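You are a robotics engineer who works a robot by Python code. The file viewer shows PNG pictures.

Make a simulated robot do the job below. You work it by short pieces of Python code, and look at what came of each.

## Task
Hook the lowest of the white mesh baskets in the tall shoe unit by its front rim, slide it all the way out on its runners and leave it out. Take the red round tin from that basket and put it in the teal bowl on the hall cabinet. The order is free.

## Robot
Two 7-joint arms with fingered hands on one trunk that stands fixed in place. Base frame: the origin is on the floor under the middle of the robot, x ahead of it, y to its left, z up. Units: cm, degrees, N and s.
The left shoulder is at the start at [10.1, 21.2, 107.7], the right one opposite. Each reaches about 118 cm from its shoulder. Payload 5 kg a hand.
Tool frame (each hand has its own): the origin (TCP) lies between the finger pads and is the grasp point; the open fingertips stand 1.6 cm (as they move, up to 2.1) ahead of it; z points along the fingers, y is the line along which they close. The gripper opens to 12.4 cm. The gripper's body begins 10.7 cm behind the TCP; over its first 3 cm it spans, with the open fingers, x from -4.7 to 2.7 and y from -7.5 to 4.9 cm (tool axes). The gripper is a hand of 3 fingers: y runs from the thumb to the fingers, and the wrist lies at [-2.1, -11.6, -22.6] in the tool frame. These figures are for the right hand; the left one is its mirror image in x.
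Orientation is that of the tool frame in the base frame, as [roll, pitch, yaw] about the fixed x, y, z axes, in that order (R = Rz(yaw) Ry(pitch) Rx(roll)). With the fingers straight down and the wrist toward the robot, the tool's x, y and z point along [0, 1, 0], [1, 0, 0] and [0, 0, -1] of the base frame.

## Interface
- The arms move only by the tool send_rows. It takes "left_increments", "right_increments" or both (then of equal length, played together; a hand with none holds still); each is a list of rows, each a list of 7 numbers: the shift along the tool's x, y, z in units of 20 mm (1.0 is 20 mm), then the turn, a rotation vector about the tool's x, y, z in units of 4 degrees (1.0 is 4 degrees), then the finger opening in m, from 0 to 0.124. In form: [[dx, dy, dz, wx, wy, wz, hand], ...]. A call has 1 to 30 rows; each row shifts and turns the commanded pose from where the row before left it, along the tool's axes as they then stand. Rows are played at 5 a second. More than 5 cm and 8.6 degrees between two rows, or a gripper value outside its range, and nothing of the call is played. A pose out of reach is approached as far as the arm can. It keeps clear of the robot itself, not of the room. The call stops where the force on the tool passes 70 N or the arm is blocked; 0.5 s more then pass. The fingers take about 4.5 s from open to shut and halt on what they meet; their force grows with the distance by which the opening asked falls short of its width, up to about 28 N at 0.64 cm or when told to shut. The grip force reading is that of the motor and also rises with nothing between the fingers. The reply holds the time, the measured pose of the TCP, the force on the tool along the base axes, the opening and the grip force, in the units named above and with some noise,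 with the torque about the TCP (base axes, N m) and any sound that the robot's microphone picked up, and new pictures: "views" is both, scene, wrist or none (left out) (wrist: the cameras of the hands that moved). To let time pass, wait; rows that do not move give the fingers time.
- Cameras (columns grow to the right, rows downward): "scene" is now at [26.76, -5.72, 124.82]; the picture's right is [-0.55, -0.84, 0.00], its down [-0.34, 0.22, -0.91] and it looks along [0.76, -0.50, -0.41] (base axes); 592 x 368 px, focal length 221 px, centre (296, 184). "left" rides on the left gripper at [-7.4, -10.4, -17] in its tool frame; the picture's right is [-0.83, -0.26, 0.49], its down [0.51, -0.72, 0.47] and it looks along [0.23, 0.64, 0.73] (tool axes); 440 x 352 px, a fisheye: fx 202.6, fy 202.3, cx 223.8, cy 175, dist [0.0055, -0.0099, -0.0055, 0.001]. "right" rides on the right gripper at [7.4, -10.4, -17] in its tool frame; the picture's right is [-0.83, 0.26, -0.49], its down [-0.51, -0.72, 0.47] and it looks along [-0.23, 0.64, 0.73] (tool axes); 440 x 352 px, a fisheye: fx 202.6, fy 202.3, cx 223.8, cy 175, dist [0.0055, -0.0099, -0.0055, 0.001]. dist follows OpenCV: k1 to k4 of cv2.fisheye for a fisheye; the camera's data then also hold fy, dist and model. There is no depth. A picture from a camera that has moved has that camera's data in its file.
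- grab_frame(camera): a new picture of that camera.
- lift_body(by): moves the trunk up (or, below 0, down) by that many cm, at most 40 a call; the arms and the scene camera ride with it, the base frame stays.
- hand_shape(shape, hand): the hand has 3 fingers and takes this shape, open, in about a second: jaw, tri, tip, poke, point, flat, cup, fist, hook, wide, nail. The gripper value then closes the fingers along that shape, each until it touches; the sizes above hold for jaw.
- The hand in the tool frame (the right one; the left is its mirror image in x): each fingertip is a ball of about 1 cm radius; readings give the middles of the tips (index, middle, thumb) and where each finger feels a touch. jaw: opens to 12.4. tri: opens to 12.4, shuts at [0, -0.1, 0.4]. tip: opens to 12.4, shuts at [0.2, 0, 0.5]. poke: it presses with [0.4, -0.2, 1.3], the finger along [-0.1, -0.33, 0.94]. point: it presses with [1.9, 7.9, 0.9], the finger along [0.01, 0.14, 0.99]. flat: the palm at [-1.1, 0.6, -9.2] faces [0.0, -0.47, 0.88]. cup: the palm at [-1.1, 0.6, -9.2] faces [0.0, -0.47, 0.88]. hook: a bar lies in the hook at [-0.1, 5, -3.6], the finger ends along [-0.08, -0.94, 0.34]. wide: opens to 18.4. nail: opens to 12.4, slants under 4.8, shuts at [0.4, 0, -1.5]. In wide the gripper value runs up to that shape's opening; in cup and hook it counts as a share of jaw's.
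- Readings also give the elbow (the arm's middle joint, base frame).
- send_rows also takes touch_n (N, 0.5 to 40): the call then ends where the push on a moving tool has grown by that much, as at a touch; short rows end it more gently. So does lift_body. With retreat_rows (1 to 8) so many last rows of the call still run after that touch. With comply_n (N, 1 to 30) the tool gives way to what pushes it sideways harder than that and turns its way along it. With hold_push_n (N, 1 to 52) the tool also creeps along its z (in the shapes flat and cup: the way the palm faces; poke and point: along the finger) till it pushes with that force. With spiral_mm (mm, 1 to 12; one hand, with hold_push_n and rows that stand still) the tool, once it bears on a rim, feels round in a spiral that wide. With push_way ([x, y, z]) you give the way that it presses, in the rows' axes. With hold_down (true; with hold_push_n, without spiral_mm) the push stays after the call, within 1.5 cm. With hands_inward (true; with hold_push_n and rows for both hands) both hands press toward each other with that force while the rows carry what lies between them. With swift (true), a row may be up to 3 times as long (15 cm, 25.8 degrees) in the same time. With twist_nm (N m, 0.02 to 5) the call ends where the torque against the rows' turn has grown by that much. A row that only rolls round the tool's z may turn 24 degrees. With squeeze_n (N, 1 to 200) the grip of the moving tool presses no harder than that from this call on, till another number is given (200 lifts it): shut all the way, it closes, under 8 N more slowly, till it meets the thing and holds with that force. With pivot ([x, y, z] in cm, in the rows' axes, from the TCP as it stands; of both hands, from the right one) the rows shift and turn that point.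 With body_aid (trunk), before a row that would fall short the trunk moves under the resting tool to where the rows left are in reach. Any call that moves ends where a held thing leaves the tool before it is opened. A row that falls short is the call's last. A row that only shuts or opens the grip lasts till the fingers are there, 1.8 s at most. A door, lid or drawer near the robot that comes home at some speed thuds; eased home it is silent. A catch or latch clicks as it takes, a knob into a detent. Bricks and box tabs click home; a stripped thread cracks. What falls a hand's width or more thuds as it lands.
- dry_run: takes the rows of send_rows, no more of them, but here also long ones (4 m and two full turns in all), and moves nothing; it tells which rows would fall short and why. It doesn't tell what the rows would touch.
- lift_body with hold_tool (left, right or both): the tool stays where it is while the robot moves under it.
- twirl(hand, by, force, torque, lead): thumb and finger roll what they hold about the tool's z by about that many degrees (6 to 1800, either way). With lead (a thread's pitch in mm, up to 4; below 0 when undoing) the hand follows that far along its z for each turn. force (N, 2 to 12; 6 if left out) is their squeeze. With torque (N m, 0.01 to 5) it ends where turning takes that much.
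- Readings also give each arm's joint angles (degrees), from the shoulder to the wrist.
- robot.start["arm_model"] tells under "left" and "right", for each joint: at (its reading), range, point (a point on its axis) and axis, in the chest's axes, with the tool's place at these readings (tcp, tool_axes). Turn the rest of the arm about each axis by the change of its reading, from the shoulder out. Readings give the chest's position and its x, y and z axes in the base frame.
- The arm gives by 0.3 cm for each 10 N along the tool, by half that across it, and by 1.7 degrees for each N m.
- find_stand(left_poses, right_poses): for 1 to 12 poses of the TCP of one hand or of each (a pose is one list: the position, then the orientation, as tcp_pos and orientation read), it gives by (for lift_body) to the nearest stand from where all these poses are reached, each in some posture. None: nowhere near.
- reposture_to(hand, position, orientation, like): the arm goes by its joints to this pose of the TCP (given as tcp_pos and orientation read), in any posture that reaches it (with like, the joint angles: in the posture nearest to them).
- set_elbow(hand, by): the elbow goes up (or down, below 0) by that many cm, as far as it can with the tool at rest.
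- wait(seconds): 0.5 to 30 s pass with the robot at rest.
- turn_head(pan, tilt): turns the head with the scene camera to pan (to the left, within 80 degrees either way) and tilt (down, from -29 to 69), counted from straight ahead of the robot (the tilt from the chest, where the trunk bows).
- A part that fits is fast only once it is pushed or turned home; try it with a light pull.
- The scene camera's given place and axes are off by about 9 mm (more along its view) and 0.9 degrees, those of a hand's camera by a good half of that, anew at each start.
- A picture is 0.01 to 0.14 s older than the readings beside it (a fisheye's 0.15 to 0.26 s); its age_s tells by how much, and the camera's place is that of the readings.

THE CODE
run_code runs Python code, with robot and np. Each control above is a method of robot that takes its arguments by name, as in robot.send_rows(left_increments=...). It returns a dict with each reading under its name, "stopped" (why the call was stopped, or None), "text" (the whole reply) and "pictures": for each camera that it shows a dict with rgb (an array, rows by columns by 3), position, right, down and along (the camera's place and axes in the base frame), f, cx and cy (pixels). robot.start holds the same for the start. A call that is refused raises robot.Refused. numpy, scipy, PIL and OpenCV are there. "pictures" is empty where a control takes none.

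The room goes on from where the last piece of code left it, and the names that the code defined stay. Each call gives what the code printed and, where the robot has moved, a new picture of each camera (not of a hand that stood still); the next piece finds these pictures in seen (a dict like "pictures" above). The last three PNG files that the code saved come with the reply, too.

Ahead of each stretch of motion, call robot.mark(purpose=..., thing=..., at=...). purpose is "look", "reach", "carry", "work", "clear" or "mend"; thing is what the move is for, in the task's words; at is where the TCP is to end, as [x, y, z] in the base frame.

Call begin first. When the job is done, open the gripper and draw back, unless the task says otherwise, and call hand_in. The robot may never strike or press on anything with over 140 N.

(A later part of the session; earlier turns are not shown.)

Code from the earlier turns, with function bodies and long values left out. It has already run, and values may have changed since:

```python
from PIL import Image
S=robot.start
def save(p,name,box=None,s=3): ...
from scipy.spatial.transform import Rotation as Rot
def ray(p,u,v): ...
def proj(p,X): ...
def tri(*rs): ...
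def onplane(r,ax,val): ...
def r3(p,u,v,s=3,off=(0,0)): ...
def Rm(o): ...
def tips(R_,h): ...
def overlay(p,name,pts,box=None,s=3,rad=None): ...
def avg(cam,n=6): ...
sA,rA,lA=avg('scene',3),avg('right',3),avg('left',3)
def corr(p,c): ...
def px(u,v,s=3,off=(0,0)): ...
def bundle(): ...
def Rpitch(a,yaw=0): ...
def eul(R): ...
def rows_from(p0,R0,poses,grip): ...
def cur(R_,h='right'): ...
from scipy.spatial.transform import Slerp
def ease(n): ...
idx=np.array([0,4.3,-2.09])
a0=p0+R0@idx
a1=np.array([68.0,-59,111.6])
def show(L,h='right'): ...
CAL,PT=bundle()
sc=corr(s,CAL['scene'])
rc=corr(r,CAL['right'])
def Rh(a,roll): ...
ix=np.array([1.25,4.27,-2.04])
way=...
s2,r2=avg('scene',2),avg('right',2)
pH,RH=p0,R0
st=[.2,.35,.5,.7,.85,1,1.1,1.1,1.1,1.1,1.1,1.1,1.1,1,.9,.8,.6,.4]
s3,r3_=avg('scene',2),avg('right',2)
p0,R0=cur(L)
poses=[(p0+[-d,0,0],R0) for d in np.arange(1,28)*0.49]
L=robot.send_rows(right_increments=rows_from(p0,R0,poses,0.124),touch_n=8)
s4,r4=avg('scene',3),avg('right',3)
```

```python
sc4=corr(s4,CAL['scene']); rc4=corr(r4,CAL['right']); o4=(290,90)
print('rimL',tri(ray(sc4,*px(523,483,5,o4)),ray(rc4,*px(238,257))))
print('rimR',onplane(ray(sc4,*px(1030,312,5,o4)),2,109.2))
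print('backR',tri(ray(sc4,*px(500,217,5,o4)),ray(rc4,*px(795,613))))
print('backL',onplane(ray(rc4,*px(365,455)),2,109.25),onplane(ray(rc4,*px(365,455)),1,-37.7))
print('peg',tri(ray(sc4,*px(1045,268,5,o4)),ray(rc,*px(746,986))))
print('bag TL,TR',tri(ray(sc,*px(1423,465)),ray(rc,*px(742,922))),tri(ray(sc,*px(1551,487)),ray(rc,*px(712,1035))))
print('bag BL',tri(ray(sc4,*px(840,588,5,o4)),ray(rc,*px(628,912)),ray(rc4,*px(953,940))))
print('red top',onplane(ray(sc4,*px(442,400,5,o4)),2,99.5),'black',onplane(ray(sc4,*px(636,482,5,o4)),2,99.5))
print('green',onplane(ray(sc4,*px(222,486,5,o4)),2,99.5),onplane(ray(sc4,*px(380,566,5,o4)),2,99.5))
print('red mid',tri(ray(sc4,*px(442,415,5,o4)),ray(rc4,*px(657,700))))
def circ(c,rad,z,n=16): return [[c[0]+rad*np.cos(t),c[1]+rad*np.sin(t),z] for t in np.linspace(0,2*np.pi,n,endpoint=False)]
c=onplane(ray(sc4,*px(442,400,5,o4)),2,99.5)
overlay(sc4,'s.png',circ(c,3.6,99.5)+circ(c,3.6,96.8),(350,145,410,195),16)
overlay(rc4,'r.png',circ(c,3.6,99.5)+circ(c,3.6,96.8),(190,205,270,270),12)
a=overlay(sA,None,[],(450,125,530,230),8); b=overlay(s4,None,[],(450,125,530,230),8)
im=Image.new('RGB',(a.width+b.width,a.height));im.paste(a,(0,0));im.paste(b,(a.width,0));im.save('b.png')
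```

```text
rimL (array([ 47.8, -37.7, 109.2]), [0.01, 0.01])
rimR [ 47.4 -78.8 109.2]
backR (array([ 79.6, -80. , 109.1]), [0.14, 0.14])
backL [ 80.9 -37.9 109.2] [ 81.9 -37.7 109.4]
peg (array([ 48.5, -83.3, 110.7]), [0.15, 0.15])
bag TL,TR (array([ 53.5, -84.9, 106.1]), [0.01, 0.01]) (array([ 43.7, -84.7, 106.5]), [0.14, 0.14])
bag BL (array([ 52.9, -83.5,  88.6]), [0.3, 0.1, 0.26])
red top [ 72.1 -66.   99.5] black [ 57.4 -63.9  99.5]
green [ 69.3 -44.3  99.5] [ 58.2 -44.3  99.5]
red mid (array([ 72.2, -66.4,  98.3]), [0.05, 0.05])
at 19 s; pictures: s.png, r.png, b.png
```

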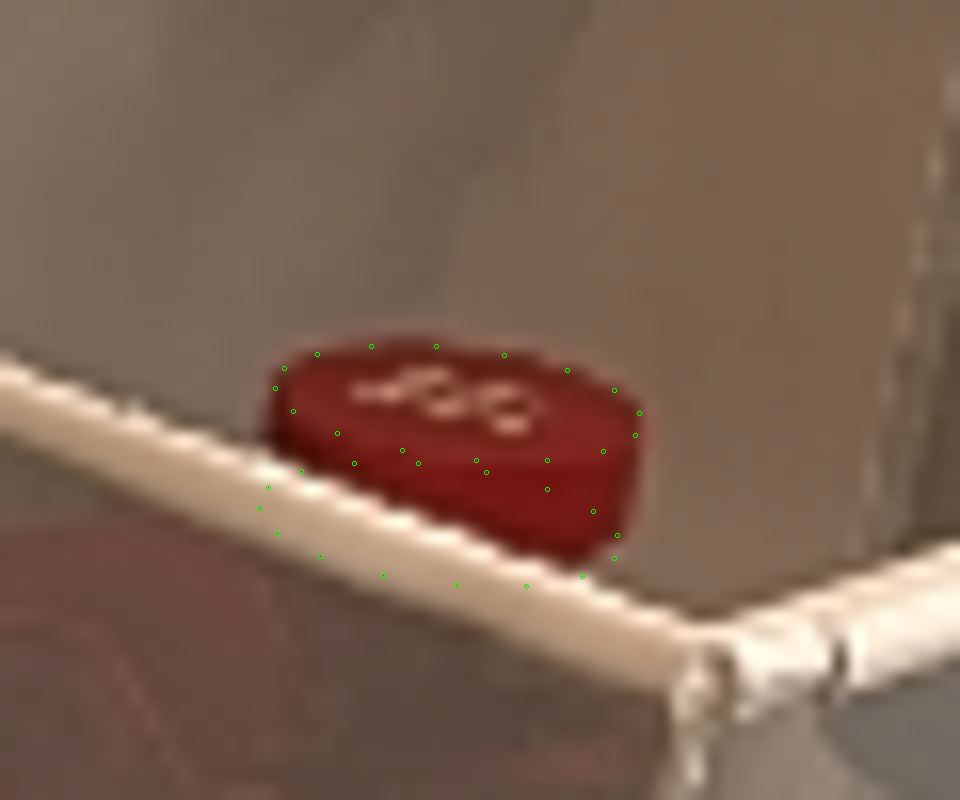

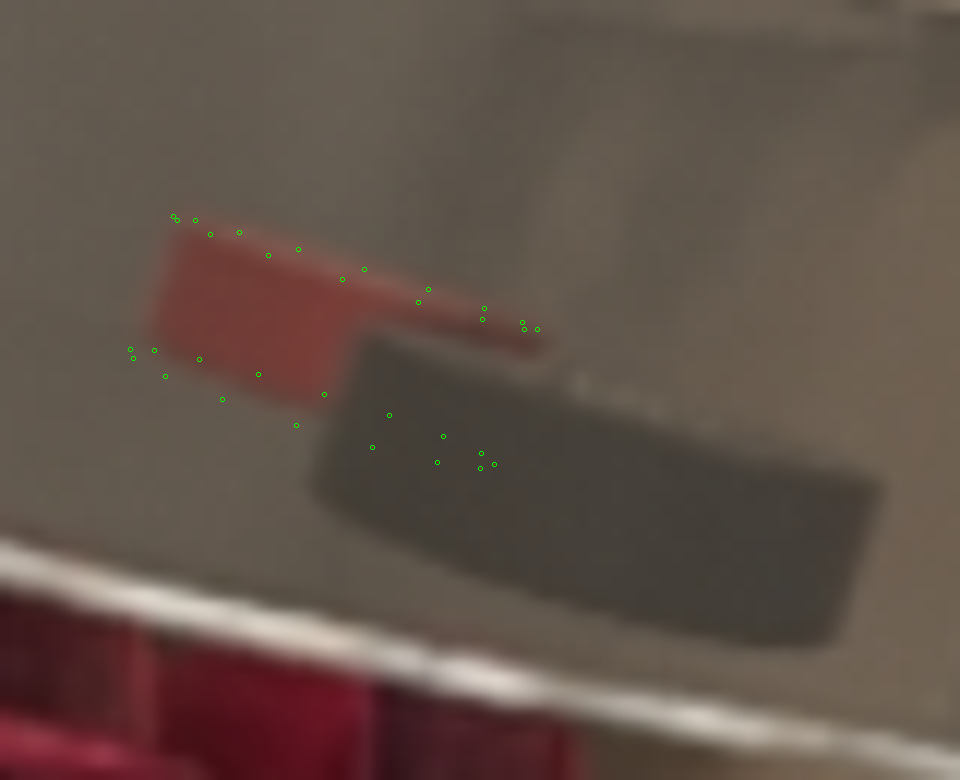

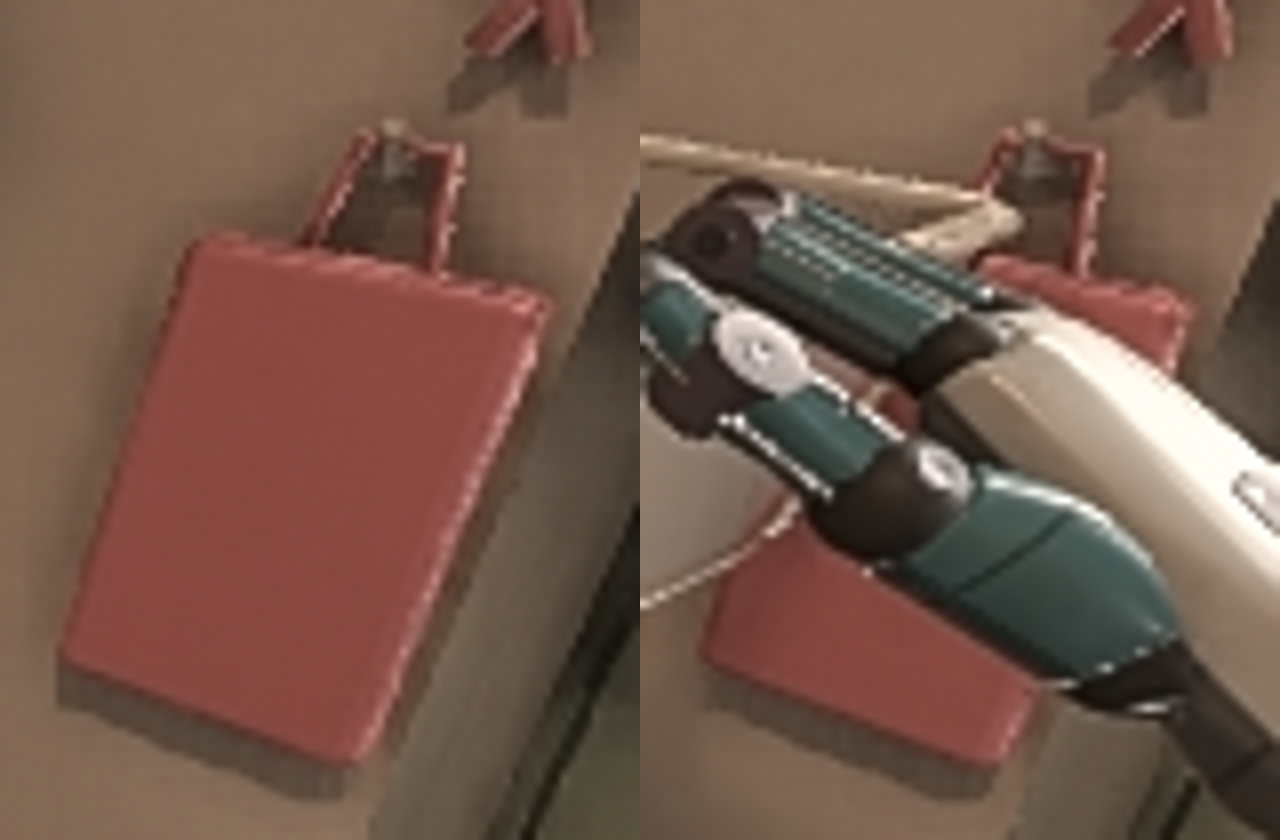

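```python
print('floor back-left',onplane(ray(sc4,*px(100,500,5,o4)),2,96.9),'front-left',onplane(ray(sc4,*px(462,716,5,o4)),2,96.9))
M=S['arm_model']['right']
def fk(q,Lr):
    R=np.eye(3);t=np.zeros(3);pts=[];axs=[]
    for i in range(7):
        p=R@np.array(M['point'][i])+t; a=R@np.array(M['axis'][i]); pts.append(p);axs.append(a)
        Q=Rot.from_rotvec(a/np.linalg.norm(a)*np.radians(q[i]-M['at'][i])).as_matrix()
        R=Q@R; t=Q@(t-p)+p
    C=np.array(Lr['chest axes']).T; c=np.array(Lr['chest position'])
    return c+C@(R@np.array(M['tcp'])+t), C@R@np.array(M['tool_axes']).T, np.array(pts)@C.T+c, np.array(axs)@C.T
p,R,pts,axs=fk(L['right_joint angles'],L); print(p,eul(R),pts.round(1))
def ik(q,P,Q,Lr,n=30):
    q=np.array(q,float)
    for _ in range(n):
        p,R,pts,axs=fk(q,Lr)
        J=np.vstack([np.cross(axs,p-pts).T/30,axs.T])
        e=np.r_[(P-p)/30,Rot.from_matrix(Q@R.T).as_rotvec()]
        if np.linalg.norm(e)<1e-4: break
        dq=np.degrees(J.T@np.linalg.solve(J@J.T+1e-4*np.eye(6),e)); q+=dq*min(1,15/np.abs(dq).max())
    return q
q=S['right_joint angles']; pS,RS=cur(S); sl=Slerp([0,1],Rot.from_matrix([RS,Rpitch(8)]))
for t in np.linspace(0,1,20):
    R=sl(t).as_matrix(); q=ik(q,a0+(a1-a0)*t-R@idx,R,S)
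print('min-norm',q.round(0),fk(q,S)[2][3])
# clearance model
sph=[((.9,5.9,.4),1),((-1.6,5.9,.5),1),((0,-5.9,.3),1.1),((1.2,6.8,-3),1.4),((-1.6,7,-3),1.4),((1.4,6.5,-5.5),1.5),((-1.6,6.8,-5.5),1.5),((0,-6.5,-3),1.6),((.3,-6,-7),2),
((1,3,-9.5),2),((-1.5,3,-9.5),2),((-1,-1,-12),3.6),((0,-4.5,-11.5),3),((-2,-6.5,-16),4),((-2.1,-11.6,-22.6),6),((7.7,-11.2,-18),2.6),((7,-13.5,-21),1.5)]
def seg(P,a,b):
    a=np.array(a,float);b=np.array(b,float);t=np.clip((P-a)@(b-a)/((b-a)@(b-a)),0,1);return np.linalg.norm(P-a-t*(b-a))
def clear(P,R):
    o={'back':99,'upper':99,'front':99,'right':99}
    for c,rad in sph:
        X=P+R@np.array(c); xz=X[[0,2]]
        o['back']=min(o['back'],seg(xz,(76.9,96.9),(79.8,109.2))-rad)
        o['upper']=min(o['upper'],min(seg(xz,(75.1,115.1),(72.2,127.5)),seg(xz,(75.1,115.1),(100,115.1)),seg(xz,(75.3,131.3),(72.2,143.7)))-rad)
        o['front']=min(o['front'],seg(xz,(47.8,109.25),(50.7,96.9))-.6-rad)
        o['right']=min(o['right'],seg(X[1:],(-77.3,96.9),(-80.2,109.2))-rad)
    return {k:round(v,1) for k,v in o.items()}
def Rg(yaw,tilt): return Rpitch(90,yaw)@Rot.from_euler('y',tilt,degrees=True).as_matrix()
tin=np.array([72.1,-66.2,98.8])
for yaw in(-55,-65,-75,-85):
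    for tilt in(8,14,20,26): print(yaw,tilt,clear(tin,Rg(yaw,tilt)),(tin+Rg(yaw,tilt)@[-2.1,-11.6,-22.6]).round(1))
p0,R0=cur(L)
d=robot.dry_run(right_increments=rows_from(p0,R0,[(p0+[1,0,6],R0),(np.array([60,-64,118]),Rg(-68,16)),(tin,Rg(-68,16))],0.124)); print(d)
```

```text
floor back-left [ 76.  -40.9  96.9] front-left [ 50.6 -41.   96.9]
[ 49.29976774 -58.18175726 102.51729548] [115.63763699  -9.93833588  89.69684102] [[ 10.4 -12.8 107.8]
 [ 10.4 -21.2 107.8]
 [  7.8 -27.   94.9]
 [  3.4 -43.4  65.9]
 [ 10.4 -50.9  76.3]
 [ 23.9 -60.  101.5]
 [ 29.3 -60.2 102.5]]
min-norm [ 44.  29.  40. 117.  79. -28. -37.] [ 17.8822485  -46.16567957  67.49002401]
-55 8 {'back': np.float64(-0.0), 'upper': np.float64(1.9), 'front': np.float64(11.1), 'right': np.float64(3.8)} [ 61.2 -59.7 120.9]
-55 14 {'back': np.float64(0.0), 'upper': np.float64(3.4), 'front': np.float64(9.3), 'right': np.float64(3.6)} [ 59.3 -61.  120.2]
-55 20 {'back': np.float64(0.0), 'upper': np.float64(5.0), 'front': np.float64(7.4), 'right': np.float64(3.4)} [ 57.5 -62.3 119.3]
-55 26 {'back': np.float64(0.0), 'upper': np.float64(6.3), 'front': np.float64(5.4), 'right': np.float64(3.1)} [ 55.8 -63.5 118.2]
-65 8 {'back': np.float64(0.8), 'upper': np.float64(-0.2), 'front': np.float64(12.1), 'right': np.float64(3.5)} [ 62.5 -57.9 120.9]
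-65 14 {'back': np.float64(0.8), 'upper': np.float64(1.5), 'front': np.float64(10.1), 'right': np.float64(3.3)} [ 60.4 -58.9 120.2]
-65 20 {'back': np.float64(0.8), 'upper': np.float64(3.2), 'front': np.float64(8.0), 'right': np.float64(3.1)} [ 58.4 -59.8 119.3]
-65 26 {'back': np.float64(0.8), 'upper': np.float64(5.0), 'front': np.float64(5.9), 'right': np.float64(3.0)} [ 56.5 -60.7 118.2]
-75 8 {'back': np.float64(1.7), 'upper': np.float64(-2.3), 'front': np.float64(13.4), 'right': np.float64(3.4)} [ 64.1 -56.3 120.9]
-75 14 {'back': np.float64(1.7), 'upper': np.float64(-0.5), 'front': np.float64(11.2), 'right': np.float64(3.3)} [ 61.8 -56.9 120.2]
-75 20 {'back': np.float64(1.7), 'upper': np.float64(1.4), 'front': np.float64(9.0), 'right': np.float64(3.1)} [ 59.7 -57.5 119.3]
-75 26 {'back': np.float64(1.7), 'upper': np.float64(3.3), 'front': np.float64(6.7), 'right': np.float64(3.0)} [ 57.7 -58.  118.2]
-85 8 {'back': np.float64(2.6), 'upper': np.float64(-0.9), 'front': np.float64(14.9), 'right': np.float64(3.5)} [ 65.9 -55.1 120.9]
-85 14 {'back': np.float64(2.6), 'upper': np.float64(-2.4), 'front': np.float64(12.6), 'right': np.float64(3.4)} [ 63.6 -55.3 120.2]
-85 20 {'back': np.float64(2.6), 'upper': np.float64(-0.5), 'front': np.float64(10.3), 'right': np.float64(3.4)} [ 61.4 -55.5 119.3]
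-85 26 {'back': np.float64(2.7), 'upper': np.float64(1.5), 'front': np.float64(8.0), 'right': np.float64(3.3)} [ 59.3 -55.7 118.2]
{'stopped': None, 'text': 'every row is in reach\nright fingertips at the last pose, as now bent (base frame): [[74.1, -69.9, 101.8], [72.1, -71.2, 100.3], [78.3, -69.9, 106.2]]', 'every row is in reach': '', 'right fingertips at the last pose, as now bent (base frame)': [[74.1, -69.9, 101.8], [72.1, -71.2, 100.3], [78.3, -69.9, 106.2]], 'pictures': {}}
at 19 s; pictures: scene
```

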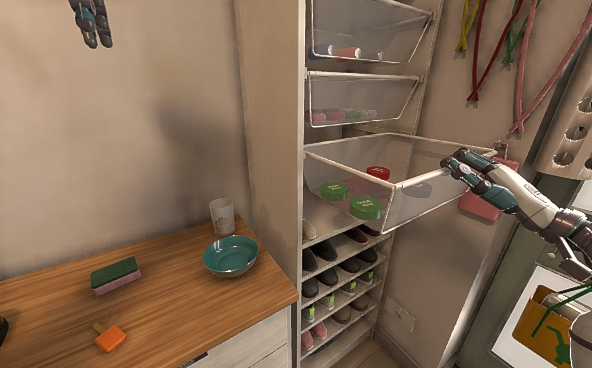

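```python
q=np.array([49,30.7,35.3,114.9,56,-41.9,-8.2])
for d in np.linspace(0,25.5,20): q=ik(q,pH+[-d,0,0],RH,L)
print('pred',q.round(1),'actual',L['right_joint angles'])
def boxd(P,lo,hi): return np.linalg.norm(np.maximum(0,np.maximum(np.array(lo)-P,P-np.array(hi))))
def armclear(q):
    p,R,pts,_=fk(q,L)
    Ps=[(pts[3],8),(pts[4],7)]+[(pts[4]+(pts[5]-pts[4])*t,7.5) for t in(.2,.35,.5,.65,.75)]+[(pts[5],6)]
    return round(min(boxd(P,(47.2,-81,96.5),(80,-37,109.9))-rad for P,rad in Ps),1), round(min(P[1]-rad+82 for P,rad in Ps),1)
from scipy.interpolate import CubicSpline, PchipInterpolator
from scipy.spatial.transform import RotationSpline
def path(keys,n,ez=True):
    ts=[k[0] for k in keys]; P=PchipInterpolator(ts,np.array([k[1] for k in keys],float)); RS_=RotationSpline(ts,Rot.from_matrix([k[2] for k in keys]))
    tt=(ease(n) if ez else np.arange(1,n+1)/n)*ts[-1]
    return [(P(t),RS_(t).as_matrix()) for t in tt]
def sim(q,poses,every=3):
    for i,(P,R) in enumerate(poses):
        q=ik(q,P,R,L)
        if every and(i%every==every-1 or i==len(poses)-1):
            print(P.round(0),'q',q.round(0),'elb',fk(q,L)[2][3].round(0),'arm',*armclear(q),'hand',*clear(P,R).values())
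    return q
RG=Rg(-68,18); zg=RG[:,2]; print(zg)
pre=tin-zg*15
p0,R0=cur(L)
for name,keys in {'direct':[(0,p0+[.3,0,6],R0),(.4,[54,-60,116],Slerp([0,1],Rot.from_matrix([R0,RG]))(.4).as_matrix()),(1,[63,-66,118],RG)],
 'pitch first':[(0,p0+[.3,0,6],R0),(.5,[54,-60,118],Rpitch(85,-5)),(1,[63,-66,118],RG)]}.items():
    print(name)
    q=sim(np.array(L['right_joint angles']),path(keys,18)+path([(0,keys[-1][1],RG),(.6,tin+[-1.5,0,5],RG),(1,tin,RG)],9))
```

```text
pred [ 25.1  23.5  67.2 135.3  80.  -51.4 -11.7] actual [25.3, 23.7, 66.9, 135.5, 79.2, -52.0, -11.1]
[ 0.28651557  0.1157598  -0.95105652]
direct
[ 50. -58. 110.] q [ 28.  36.  68. 137.  67. -59.  11.] elb [  6. -52.  71.] arm 16.5 16.4 hand 26.0 20.1 -0.6 15.3
[ 52. -59. 114.] q [ 30.  49.  64. 137.  55. -73.  34.] elb [  9. -59.  79.] arm 15.4 14.3 hand 24.5 16.7 -0.2 18.1
[ 55. -61. 117.] q [ 32.  65.  58. 131.  51. -88.  55.] elb [ 11. -66.  90.] arm 13.4 8.2 hand 21.9 13.2 4.2 16.3
[ 59. -63. 118.] q [ 32.  80.  50. 120.  56. -97.  70.] elb [ 12. -69. 102.] arm 13.2 5.2 hand 18.8 9.9 8.6 13.6
[ 62. -65. 118.] q [  29.   92.   45.  109.   64. -100.   79.] elb [ 13. -69. 111.] arm 14.4 5.1 hand 16.3 7.3 12.3 11.3
[ 63. -66. 118.] q [  27.   96.   44.  103.   69. -100.   81.] elb [ 14. -68. 115.] arm 15.1 5.5 hand 15.2 6.3 13.9 10.4
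[ 67. -66. 111.] q [ 22.  96.  40. 104.  66. -92.  85.] elb [ 15. -69. 114.] arm 9.6 5.5 hand 8.6 3.9 14.5 6.4
[ 71. -66. 102.] q [ 14.  97.  35. 103.  63. -81.  91.] elb [ 16. -68. 114.] arm 2.8 5.6 hand 2.4 2.2 10.6 3.8
[ 72. -66.  99.] q [ 12.  97.  34. 103.  62. -78.  93.] elb [ 17. -68. 114.] arm 0.7 5.6 hand 1.0 2.1 9.0 3.2
pitch first
[ 50. -58. 110.] q [ 25.  41.  70. 135.  74. -63.   7.] elb [  5. -55.  74.] arm 16.8 14.5 hand 25.8 20.0 0.2 14.5
[ 51. -59. 115.] q [ 20.  66.  72. 124.  82. -82.  14.] elb [  7. -66.  92.] arm 17.0 7.7 hand 23.5 15.9 1.4 20.4
[ 54. -60. 118.] q [ 16.  85.  69. 110.  87. -97.  19.] elb [ 11. -69. 107.] arm 17.3 4.9 hand 20.7 11.0 6.2 19.1
[ 58. -62. 118.] q [ 13.  90.  66. 107.  78. -99.  43.] elb [ 13. -69. 110.] arm 16.1 5.0 hand 17.7 7.8 7.9 14.9
[ 61. -65. 118.] q [  11.   93.   64.  105.   69. -101.   70.] elb [ 14. -69. 112.] arm 14.7 5.2 hand 16.0 6.7 11.7 11.5
[ 63. -66. 118.] q [  10.   95.   63.  103.   67. -102.   80.] elb [ 15. -69. 114.] arm 14.3 5.4 hand 15.2 6.3 13.9 10.4
[ 67. -66. 111.] q [  4.  95.  59. 104.  65. -94.  84.] elb [ 16. -69. 113.] arm 9.0 5.4 hand 8.6 3.9 14.5 6.4
[ 71. -66. 102.] q [ -3.  95.  54. 103.  62. -83.  90.] elb [ 17. -69. 112.] arm 2.1 5.4 hand 2.4 2.2 10.6 3.8
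[ 72. -66.  99.] q [ -5.  95.  52. 103.  60. -81.  92.] elb [ 17. -69. 112.] arm -0.0 5.4 hand 1.0 2.1 9.0 3.2
at 19 s; pictures: none, as the robot has not moved
```

```python
for a in[(1688,478),(1727,400),(1757,315)]:
    print(a,[tri(ray(sc,*px(*a)),ray(rc4,*px(*b))) for b in[(1252,292),(1268,364),(1278,445)]])
print('white board corner',tri(ray(sc,*px(1607,790)),ray(rc,*px(553,1003))))
print('orange box corner',tri(ray(sc,*px(1537,1005)),ray(rc,*px(522,1034))))
print('wall end floor',onplane(ray(rc,*px(455,922)),2,0))
lc=corr(lA,CAL['left'])
bowl=np.array([79.5,-16.7,82.3])
a=overlay(corr(sA,CAL['scene']),None,circ(bowl,7.3,82.3,24)+circ(bowl,4,78.3),(190,220,275,290),9); b=overlay(lc,None,circ(bowl,7.3,82.3,24)+circ(bowl,4,78.3),(310,215,390,285),9)
im=Image.new('RGB',(a.width+b.width,a.height));im.paste(a,(0,0));im.paste(b,(a.width,0));im.save('b.png')
def elbow_to(q,z):
    P,Q,_,_=fk(q,L)
    for _ in range(300):
        p,R,pts,axs=fk(q,L)
        if abs(pts[3][2]-z)<.5: break
        J=np.vstack([np.cross(axs,p-pts).T/30,axs.T]); n=np.linalg.svd(J)[2][-1]
        if (fk(q+n*.1,L)[2][3][2]-pts[3][2])*(z-pts[3][2])<0: n=-n
        q=ik(q+n,P,Q,L)
    return q
keys=[(0,p0+[.3,0,6],R0),(.4,[54,-60,116],Slerp([0,1],Rot.from_matrix([R0,RG]))(.4).as_matrix()),(1,[63,-66,118],RG)]
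q1=sim(np.array(L['right_joint angles']),path(keys,18),0)
for ez in(130,):
  q=elbow_to(q1,ez)
  q2=sim(q,path([(0,keys[-1][1],RG),(.6,tin+[-1.5,0,5],RG),(1,tin,RG)],9))
  for yawB in(-68,-30,0):
    print('yawB',yawB)
    RB=Rg(yawB,18)
    sim(q2,path([(0,tin,RG),(.12,tin+[-2.5,0,8],RG),(.3,[62,-61,116],RG),(.55,[59,-38,117],Rg((-68+yawB)/2,18)),(.75,[67,-20,107],RB),(.9,[78,-16.7,91],RB),(1,[79.5,-16.7,80],RB)],30))
```

```text
(1688, 478) [(array([ 33. , -63.9, 113.3]), [1.26, 1.26]), (array([ 33.5, -66.5, 112.8]), [1.11, 1.11]), (array([ 34.1, -70.1, 112.1]), [0.88, 0.88])]
(1727, 400) [(array([ 33.8, -68.4, 117.1]), [0.97, 0.97]), (array([ 34.4, -72.1, 116.7]), [0.76, 0.76]), (array([ 35.3, -77.3, 116. ]), [0.41, 0.41])]
(1757, 315) [(array([ 34.9, -73.5, 121.6]), [0.87, 0.87]), (array([ 35.8, -78.8, 121.3]), [0.59, 0.59]), (array([ 37.1, -86.4, 121. ]), [0.11, 0.11])]
white board corner (array([ 36.3, -82.9,  81. ]), [3.96, 3.96])
orange box corner (array([ 29.5, -91.2,  49.8]), [0.38, 0.38])
wall end floor [ 41.4 -85.7   0. ]
[ 67. -66. 111.] q [ 46. 115.  -1. 104.  80. -72.  91.] elb [ 11. -65. 128.] arm 13.9 9.3 hand 8.6 3.9 14.5 6.4
[ 71. -66. 102.] q [ 33. 113.   2. 103.  74. -65.  98.] elb [ 15. -65. 126.] arm 5.9 8.7 hand 2.4 2.2 10.6 3.8
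[ 72. -66.  99.] q [ 30. 112.   2. 103.  72. -63. 100.] elb [ 16. -65. 125.] arm 3.4 8.5 hand 1.0 2.1 9.0 3.2
yawB -68
[ 72. -66. 101.] q [ 32. 113.   2. 103.  73. -64.  98.] elb [ 15. -65. 126.] arm 5.2 8.7 hand 1.9 2.0 10.1 3.6
[ 70. -66. 106.] q [ 38. 114.   1. 103.  77. -68.  95.] elb [ 13. -65. 127.] arm 9.6 9.0 hand 4.7 2.5 12.9 4.8
[ 65. -64. 113.] q [ 50. 115.  -2. 106.  82. -74.  92.] elb [  9. -64. 129.] arm 15.8 9.6 hand 10.9 5.2 13.4 9.0
[ 61. -58. 116.] q [ 55. 119.  -1. 114.  86. -80.  96.] elb [  6. -63. 131.] arm 19.6 10.8 hand 16.2 8.6 11.3 16.4
[ 59. -43. 117.] q [ 47. 128.  13. 125.  93. -81. 113.] elb [  9. -59. 138.] arm 21.6 15.4 hand 18.1 10.3 10.1 30.1
[ 62. -28. 114.] q [ 32. 143.  28. 128. 100. -76. 131.] elb [ 17. -49. 146.] arm 22.3 25.1 hand 14.8 8.6 10.7 44.0
[ 69. -19. 104.] q [ 14. 156.  32. 123.  96. -68. 146.] elb [ 30. -39. 148.] arm 20.7 34.9 hand 4.9 3.5 11.3 50.5
[ 78. -17.  91.] q [ -3. 163.  30. 114.  87. -61. 155.] elb [ 42. -33. 141.] arm 15.8 40.5 hand -1.4 1.1 11.1 51.6
[ 79. -17.  83.] q [-11. 166.  28. 112.  80. -59. 162.] elb [ 47. -32. 137.] arm 12.5 42.4 hand -1.2 8.0 10.6 52.4
[ 80. -17.  80.] q [-14. 166.  27. 111.  77. -58. 165.] elb [ 49. -31. 135.] arm 11.3 43.1 hand -2.0 10.5 10.0 53.0
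yawB -30
[ 72. -66. 101.] q [ 32. 113.   2. 103.  73. -64.  98.] elb [ 15. -65. 126.] arm 5.2 8.7 hand 1.9 2.0 10.1 3.6
[ 70. -66. 106.] q [ 38. 114.   1. 103.  77. -68.  94.] elb [ 13. -65. 127.] arm 9.6 9.0 hand 4.7 2.5 12.9 4.8
[ 65. -64. 113.] q [ 49. 116.  -1. 106.  82. -75.  92.] elb [  9. -64. 129.] arm 15.8 9.7 hand 11.0 5.3 13.5 9.0
[ 61. -58. 116.] q [ 56. 118.  -1. 114.  86. -79.  94.] elb [  6. -63. 130.] arm 19.6 10.5 hand 16.0 8.4 11.2 16.4
[ 59. -43. 117.] q [ 51. 122.  11. 125.  93. -77.  99.] elb [  7. -62. 134.] arm 21.3 12.5 hand 17.1 8.9 9.2 30.4
[ 62. -28. 114.] q [ 36. 129.  25. 130.  95. -64. 102.] elb [ 14. -57. 139.] arm 19.3 16.8 hand 12.7 5.9 8.5 45.1
[ 69. -19. 104.] q [ 16. 140.  30. 127.  83. -50. 112.] elb [ 27. -51. 142.] arm 13.7 23.3 hand 2.5 2.4 10.6 52.2
[ 78. -17.  91.] q [ -3. 147.  30. 119.  67. -44. 126.] elb [ 39. -46. 138.] arm 6.9 28.4 hand -1.3 4.7 9.2 52.9
[ 79. -17.  83.] q [-12. 148.  30. 116.  55. -44. 135.] elb [ 44. -45. 133.] arm 2.0 28.9 hand -0.8 9.2 8.7 53.1
[ 80. -17.  80.] q [-16. 148.  31. 116.  51. -45. 138.] elb [ 45. -45. 130.] arm 0.1 28.9 hand 2.2 11.5 8.2 52.8
yawB 0
[ 72. -66. 101.] q [ 32. 113.   2. 103.  73. -64.  98.] elb [ 15. -65. 126.] arm 5.2 8.7 hand 1.9 2.0 10.1 3.6
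[ 70. -66. 106.] q [ 38. 114.   1. 103.  77. -68.  94.] elb [ 13. -65. 127.] arm 9.6 9.0 hand 4.7 2.5 12.9 4.8
[ 65. -64. 113.] q [ 49. 116.  -1. 106.  82. -75.  93.] elb [  9. -64. 129.] arm 15.8 9.7 hand 11.0 5.3 13.5 9.0
[ 61. -58. 116.] q [ 57. 117.  -1. 114.  86. -79.  92.] elb [  6. -64. 130.] arm 19.5 10.3 hand 15.9 8.2 11.1 16.4
[ 59. -43. 117.] q [ 55. 117.   9. 124.  94. -74.  87.] elb [  7. -64. 130.] arm 20.8 10.5 hand 16.5 8.0 8.6 30.9
[ 62. -28. 114.] q [ 36. 120.  25. 126. 102. -57.  71.] elb [ 14. -62. 133.] arm 17.8 12.3 hand 12.1 4.6 7.5 47.0
[ 69. -19. 104.] q [ 13. 130.  31. 122.  98. -37.  65.] elb [ 26. -57. 136.] arm 10.1 17.2 hand 1.3 1.1 12.0 48.4
[ 78. -17.  91.] q [ -4. 140.  29. 114.  80. -24.  82.] elb [ 37. -51. 134.] arm 1.8 23.2 hand -2.3 3.2 12.1 47.8
[ 79. -17.  83.] q [-14. 139.  32. 112.  63. -24.  94.] elb [ 41. -51. 129.] arm -3.9 23.0 hand -0.5 7.4 11.6 46.1
[ 80. -17.  80.] q [-19. 138.  34. 111.  57. -24.  98.] elb [ 43. -52. 126.] arm -5.6 22.4 hand 0.5 10.0 11.0 45.8
at 19 s; pictures: b.png
```

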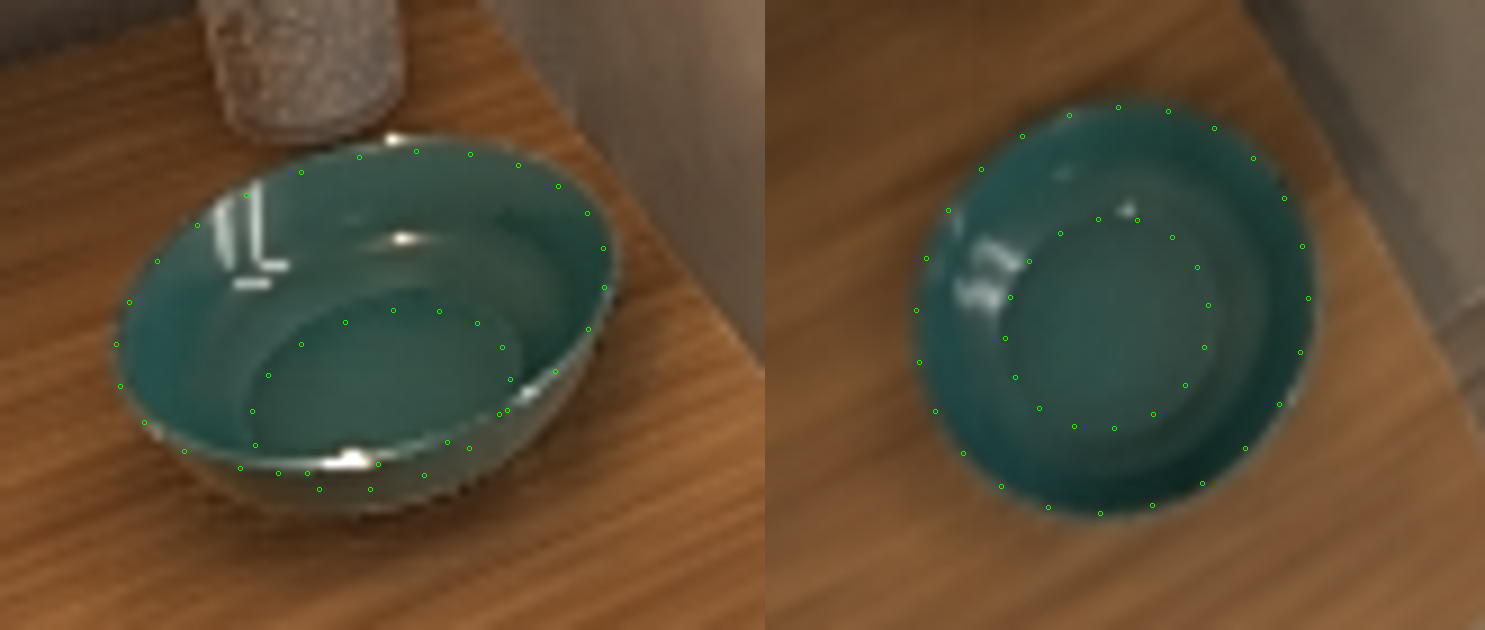

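```python
Lreal=L
def hyp(dz,bow,x):
    H=dict(Lreal); H['chest position']=[x,0,108.9+dz]; H['chest axes']=Rot.from_euler('y',bow,degrees=True).as_matrix().T; return H
def simmin(q,poses):
    m=99;qs=[]
    for P,R in poses:
        q=ik(q,P,R,L); m=min(m,armclear(q)[0]); qs.append(q)
    return q,m,np.min(qs,0).round(0),np.max(qs,0).round(0)
for dz,bow,x in[(0,36.6,8.5),(15,20,5),(25,8,1),(25,25,8)]:
  for de in(0,12):
    q=np.array(Lreal['right_joint angles']); L=Lreal; q=ik(q,p0+[.3,0,5],R0,L)
    for t in np.linspace(0,1,8):
        L=hyp(dz*t,36.6+(bow-36.6)*t,8.5+(x-8.5)*t); q=ik(q,p0+[.3,0,5+dz*t],R0,L)
    keys=[(0,p0+[.3,0,5+dz],R0),(1,[63,-66,118],RG)]
    q,m0,_,_=simmin(q,path(keys,18))
    if de: q=elbow_to(q,fk(q,L)[2][3][2]+de)
    q2,m,_,_=simmin(q,path([(0,keys[-1][1],RG),(.6,tin+[-1.5,0,5],RG),(1,tin,RG)],9))
    print(dz,bow,'de',de,'grasp',m,q2.round(0),fk(q2,L)[2][3].round(0))
    for yawB in(-68,-85):
        RB=Rg(yawB,18)
        q3,m,lo,hi=simmin(q2,path([(0,tin,RG),(.12,tin+[-2.5,0,8],RG),(.3,[62,-61,116],RG),(.55,[59,-38,117],Rg((-68+yawB)/2,18)),(.75,[67,-20,107],RB),(.9,[78,-16.7,91],RB),(1,[79.5,-16.7,80],RB)],30))
        print('    yawB',yawB,m,q3.round(0),fk(q3,L)[2][3].round(0))
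L=Lreal
```

```text
0 36.6 de 0 grasp 1.3 [ 17.  99.  27. 103.  64. -76.  94.] [ 16. -68. 115.]
    yawB -68 1.4 [-22. 155.  39. 111.  70. -71. 160.] [ 49. -39. 129.]
    yawB -85 1.4 [-23. 161.  40. 105.  82. -78. 169.] [ 51. -35. 129.]
0 36.6 de 12 grasp 3.2 [ 29. 111.   5. 103.  71. -65.  99.] [ 16. -66. 124.]
    yawB -68 3.4 [-15. 165.  28. 111.  77. -59. 164.] [ 49. -32. 134.]
    yawB -85 3.4 [-16. 170.  28. 105.  91. -65. 170.] [ 50. -27. 134.]
15 20 de 0 grasp -6.6 [ 43.  48.   9. 100.  21. -95.  65.] [ 22. -57.  96.]
    yawB -68 -6.4 [  56.   24.  -43.   99.    0. -106.  107.] [ 36. -38.  89.]
    yawB -85 -6.4 [  59.   19.  -43.   94.   -3. -116.  118.] [ 38. -34.  89.]
15 20 de 12 grasp -2.3 [ 42.  67.  -8. 100.  37. -85.  83.] [ 17. -65. 107.]
    yawB -68 -6.4 [  67.   32.  -60.   99.   15. -104.  121.] [ 39. -44.  96.]
    yawB -85 -5.1 [  70.   27.  -61.   94.   15. -114.  134.] [ 42. -40.  96.]
25 8 de 0 grasp -6.3 [ 33.  29.  19.  92.   2. -87.  50.] [ 24. -45.  97.]
    yawB -68 -6.1 [ 33.   7. -23.  85. -21. -89.  92.] [ 26. -25.  92.]
    yawB -85 -6.1 [ 37.   2. -23.  79. -28. -98. 105.] [ 29. -22.  93.]
25 8 de 12 grasp -2.2 [ 29.  53.  -4.  92.  24. -81.  75.] [ 17. -59. 107.]
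    yawB -68 -2.0 [ 45.  22. -49.  85.   1. -93. 113.] [ 32. -37.  99.]
    yawB -85 -2.0 [  48.   17.  -49.   79.   -1. -103.  125.] [ 34. -33.  99.]
25 25 de 0 grasp -5.5 [ 37.  41.  16. 102.  15. -89.  62.] [ 21. -53.  99.]
    yawB -68 -5.3 [ 51.  21. -39.  97.  -9. -98. 106.] [ 32. -36.  93.]
    yawB -85 -5.3 [  53.   16.  -39.   91.  -12. -108.  118.] [ 34. -32.  93.]
25 25 de 12 grasp -0.7 [ 32.  62.   0. 102.  31. -79.  84.] [ 16. -64. 111.]
    yawB -68 -5.9 [ 64.  31. -60.  97.   8. -98. 123.] [ 38. -43. 101.]
    yawB -85 -3.5 [  67.   26.  -61.   91.   10. -108.  137.] [ 41. -40. 101.]
at 19 s; pictures: none, as the robot has not moved
```

```python
_,_,pts,axs=fk([49.0,30.7,35.3,114.9,56.0,-41.9,-8.2],S); sc2=corr(s2,CAL['scene'])
ax=(pts[5]-pts[4])/np.linalg.norm(pts[5]-pts[4]); print('len',np.linalg.norm(pts[5]-pts[4]))
for uv in[(434,215),(471,212),(427,240),(492,233),(424,262),(509,262),(432,295),(517,295),(455,320),(512,322),(461,340),(514,340)]:
    o,d=ray(sc2,*uv); n=np.cross(d,ax); n/=np.linalg.norm(n)
    t=np.linalg.lstsq(np.array([d,-ax]).T,pts[5]-o,rcond=None)[0]
    print(uv,'r',round((o-pts[5])@n,1),'from wrist',round(t[1],1))
L=Lreal
for dz,bow,x in[(0,36.6,8.5),(12,24,6),(20,14,3),(20,28,8),(28,4,0)]:
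  for ez in(0,130,140):
    L=Lreal; q=q1.copy()
    for t in np.linspace(0,1,8):
        L=hyp(dz*t,36.6+(bow-36.6)*t,8.5+(x-8.5)*t); q=ik(q,np.array([63,-66,118.]),RG,L)
    e0=fk(q,L)[2][3][2]
    if ez: q=elbow_to(q,ez)
    q2,m,_,_=simmin(q,path([(0,[63,-66,118],RG),(.6,tin+[-1.5,0,5],RG),(1,tin,RG)],9))
    print(dz,bow,'elbow',round(e0),'->',ez,'grasp',m,q2.round(0),fk(q2,L)[2][3].round(0))
    for yawB in(-50,-68):
        RB=Rg(yawB,18)
        q3,m,lo,hi=simmin(q2,path([(0,tin,RG),(.12,tin+[-2.5,0,8],RG),(.3,[62,-61,116],RG),(.55,[59,-38,117],Rg((-68+yawB)/2,18)),(.75,[67,-20,107],RB),(.9,[78,-16.7,91],RB),(1,[79.5,-16.7,80],RB)],30))
        print('    yawB',yawB,armclear(q3)[0],q3.round(0),fk(q3,L)[2][3].round(0))
L=Lreal
```

```text
len 30.033028923017174
(434, 215) r -2.8 from wrist -4.5
(471, 212) r 4.1 from wrist -5.0
(427, 240) r -5.7 from wrist -9.9
(492, 233) r 6.4 from wrist -9.8
(424, 262) r -7.5 from wrist -14.7
(509, 262) r 7.4 from wrist -15.6
(432, 295) r -7.6 from wrist -21.8
(517, 295) r 6.9 from wrist -21.6
(455, 320) r -4.5 from wrist -26.7
(512, 322) r 4.8 from wrist -26.4
(461, 340) r -4.4 from wrist -30.5
(514, 340) r 4.2 from wrist -29.6
0 36.6 elbow 115 -> 0 grasp 0.8 [ 11.  98.  34. 103.  63. -78.  93.] [ 16. -68. 114.]
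    yawB -50 -0.1 [-24. 147.  43. 114.  58. -66. 146.] [ 47. -46. 126.]
    yawB -68 3.9 [-24. 153.  43. 111.  69. -75. 159.] [ 50. -41. 127.]
0 36.6 elbow 115 -> 130 grasp 3.4 [ 29. 113.   3. 103.  72. -63. 100.] [ 16. -65. 126.]
    yawB -50 6.4 [-14. 158.  28. 114.  63. -52. 155.] [ 47. -37. 134.]
    yawB -68 11.3 [-14. 166.  27. 111.  77. -58. 164.] [ 48. -31. 135.]
0 36.6 elbow 115 -> 140 grasp 3.7 [ 28. 128.  -9. 103.  82. -47. 104.] [ 18. -59. 136.]
    yawB -50 10.9 [ -9. 170.  18. 114.  64. -41. 163.] [ 47. -29. 138.]
    yawB -68 17.0 [ -9. 180.  15. 111.  85. -42. 167.] [ 47. -20. 139.]
12 24 elbow 121 -> 0 grasp 3.7 [ -7. 103.  21. 101.  59. -62. 105.] [ 17. -68. 129.]
    yawB -50 3.4 [-47. 152.  38. 106.  49. -60. 154.] [ 50. -42. 132.]
    yawB -68 7.3 [-47. 158.  38. 103.  62. -68. 165.] [ 52. -37. 132.]
12 24 elbow 121 -> 130 grasp 3.7 [-182.   73.  193.  101.   61.  -58.  107.] [ 18. -67. 132.]
    yawB -50 4.7 [-225.   26.  215.  106.   50.  -58.  156.] [ 50. -40. 133.]
    yawB -68 8.8 [-225.   19.  214.  103.   64.  -65.  167.] [ 52. -35. 134.]
12 24 elbow 121 -> 140 grasp 3.7 [-180.   69.  187.  101.   63.  -54.  110.] [ 18. -66. 135.]
    yawB -50 6.1 [-223.   23.  212.  106.   51.  -56.  159.] [ 50. -38. 135.]
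    yawB -68 10.4 [-223.   16.  211.  103.   66.  -62.  169.] [ 52. -33. 135.]
20 14 elbow 129 -> 0 grasp 3.7 [-30. 111.  19.  96.  57. -50. 116.] [ 20. -65. 139.]
    yawB -50 5.4 [-65. 156.  37.  96.  46. -56. 156.] [ 49. -39. 134.]
    yawB -68 9.0 [-66. 162.  37.  93.  59. -64. 166.] [ 51. -34. 134.]
20 14 elbow 129 -> 130 grasp 0.8 [-137.  108.  154.   96.   39.  -76.   90.] [ 16. -66. 116.]
    yawB -50 -5.3 [-124.  146.  123.   97.   13.  -86.  105.] [ 34. -45.  99.]
    yawB -68 -2.8 [-120.  150.  119.   93.   12.  -98.  121.] [ 37. -42. 100.]
20 14 elbow 129 -> 140 grasp 3.7 [-209.   67.  196.   96.   57.  -49.  117.] [ 21. -65. 141.]
    yawB -50 5.6 [-245.   23.  216.   97.   46.  -56.  157.] [ 49. -38. 134.]
    yawB -68 9.2 [-245.   18.  216.   93.   60.  -64.  166.] [ 51. -34. 134.]
20 28 elbow 120 -> 0 grasp 3.7 [ -5. 104.  13. 103.  52. -55. 114.] [ 19. -67. 136.]
    yawB -50 5.2 [-49. 155.  35. 104.  43. -60. 162.] [ 54. -40. 135.]
    yawB -68 9.1 [-49. 161.  35. 101.  57. -66. 172.] [ 55. -35. 135.]
20 28 elbow 120 -> 130 grasp 3.3 [-81.  94. 100. 103.  47. -66. 103.] [ 17. -69. 126.]
    yawB -50 -7.0 [-90. 138.  92. 104.  25. -83. 127.] [ 43. -51. 111.]
    yawB -68 -6.7 [-88. 143.  90. 101.  29. -95. 142.] [ 46. -47. 110.]
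20 28 elbow 120 -> 140 grasp 2.3 [-130.   99.  155.  103.   44.  -72.   97.] [ 16. -68. 121.]
    yawB -50 5.3 [-229.   25.  215.  104.   43.  -60.  162.] [ 54. -40. 135.]
    yawB -68 9.2 [-229.   19.  215.  101.   57.  -66.  172.] [ 55. -35. 135.]
28 4 elbow 143 -> 0 grasp 3.7 [-55. 118.  22.  89.  54. -42. 126.] [ 24. -63. 146.]
    yawB -50 6.7 [-85. 159.  38.  84.  43. -52. 156.] [ 48. -36. 135.]
    yawB -68 9.9 [-86. 164.  38.  80.  57. -61. 163.] [ 49. -32. 134.]
28 4 elbow 143 -> 130 grasp 1.0 [-150.  118.  159.   89.   30.  -73.   87.] [ 15. -63. 117.]
    yawB -50 -1.3 [-138.  152.  126.   84.    7.  -76.  103.] [ 30. -41. 104.]
    yawB -68 0.4 [-135.  156.  123.   80.    5.  -89.  118.] [ 33. -38. 104.]
28 4 elbow 143 -> 140 grasp 3.7 [-56. 117.  24.  89.  53. -43. 124.] [ 24. -63. 145.]
    yawB -50 6.2 [-86. 159.  39.  84.  43. -53. 155.] [ 47. -36. 134.]
    yawB -68 9.5 [-86. 164.  40.  80.  56. -62. 163.] [ 49. -33. 134.]
at 19 s; pictures: none, as the robot has not moved
```

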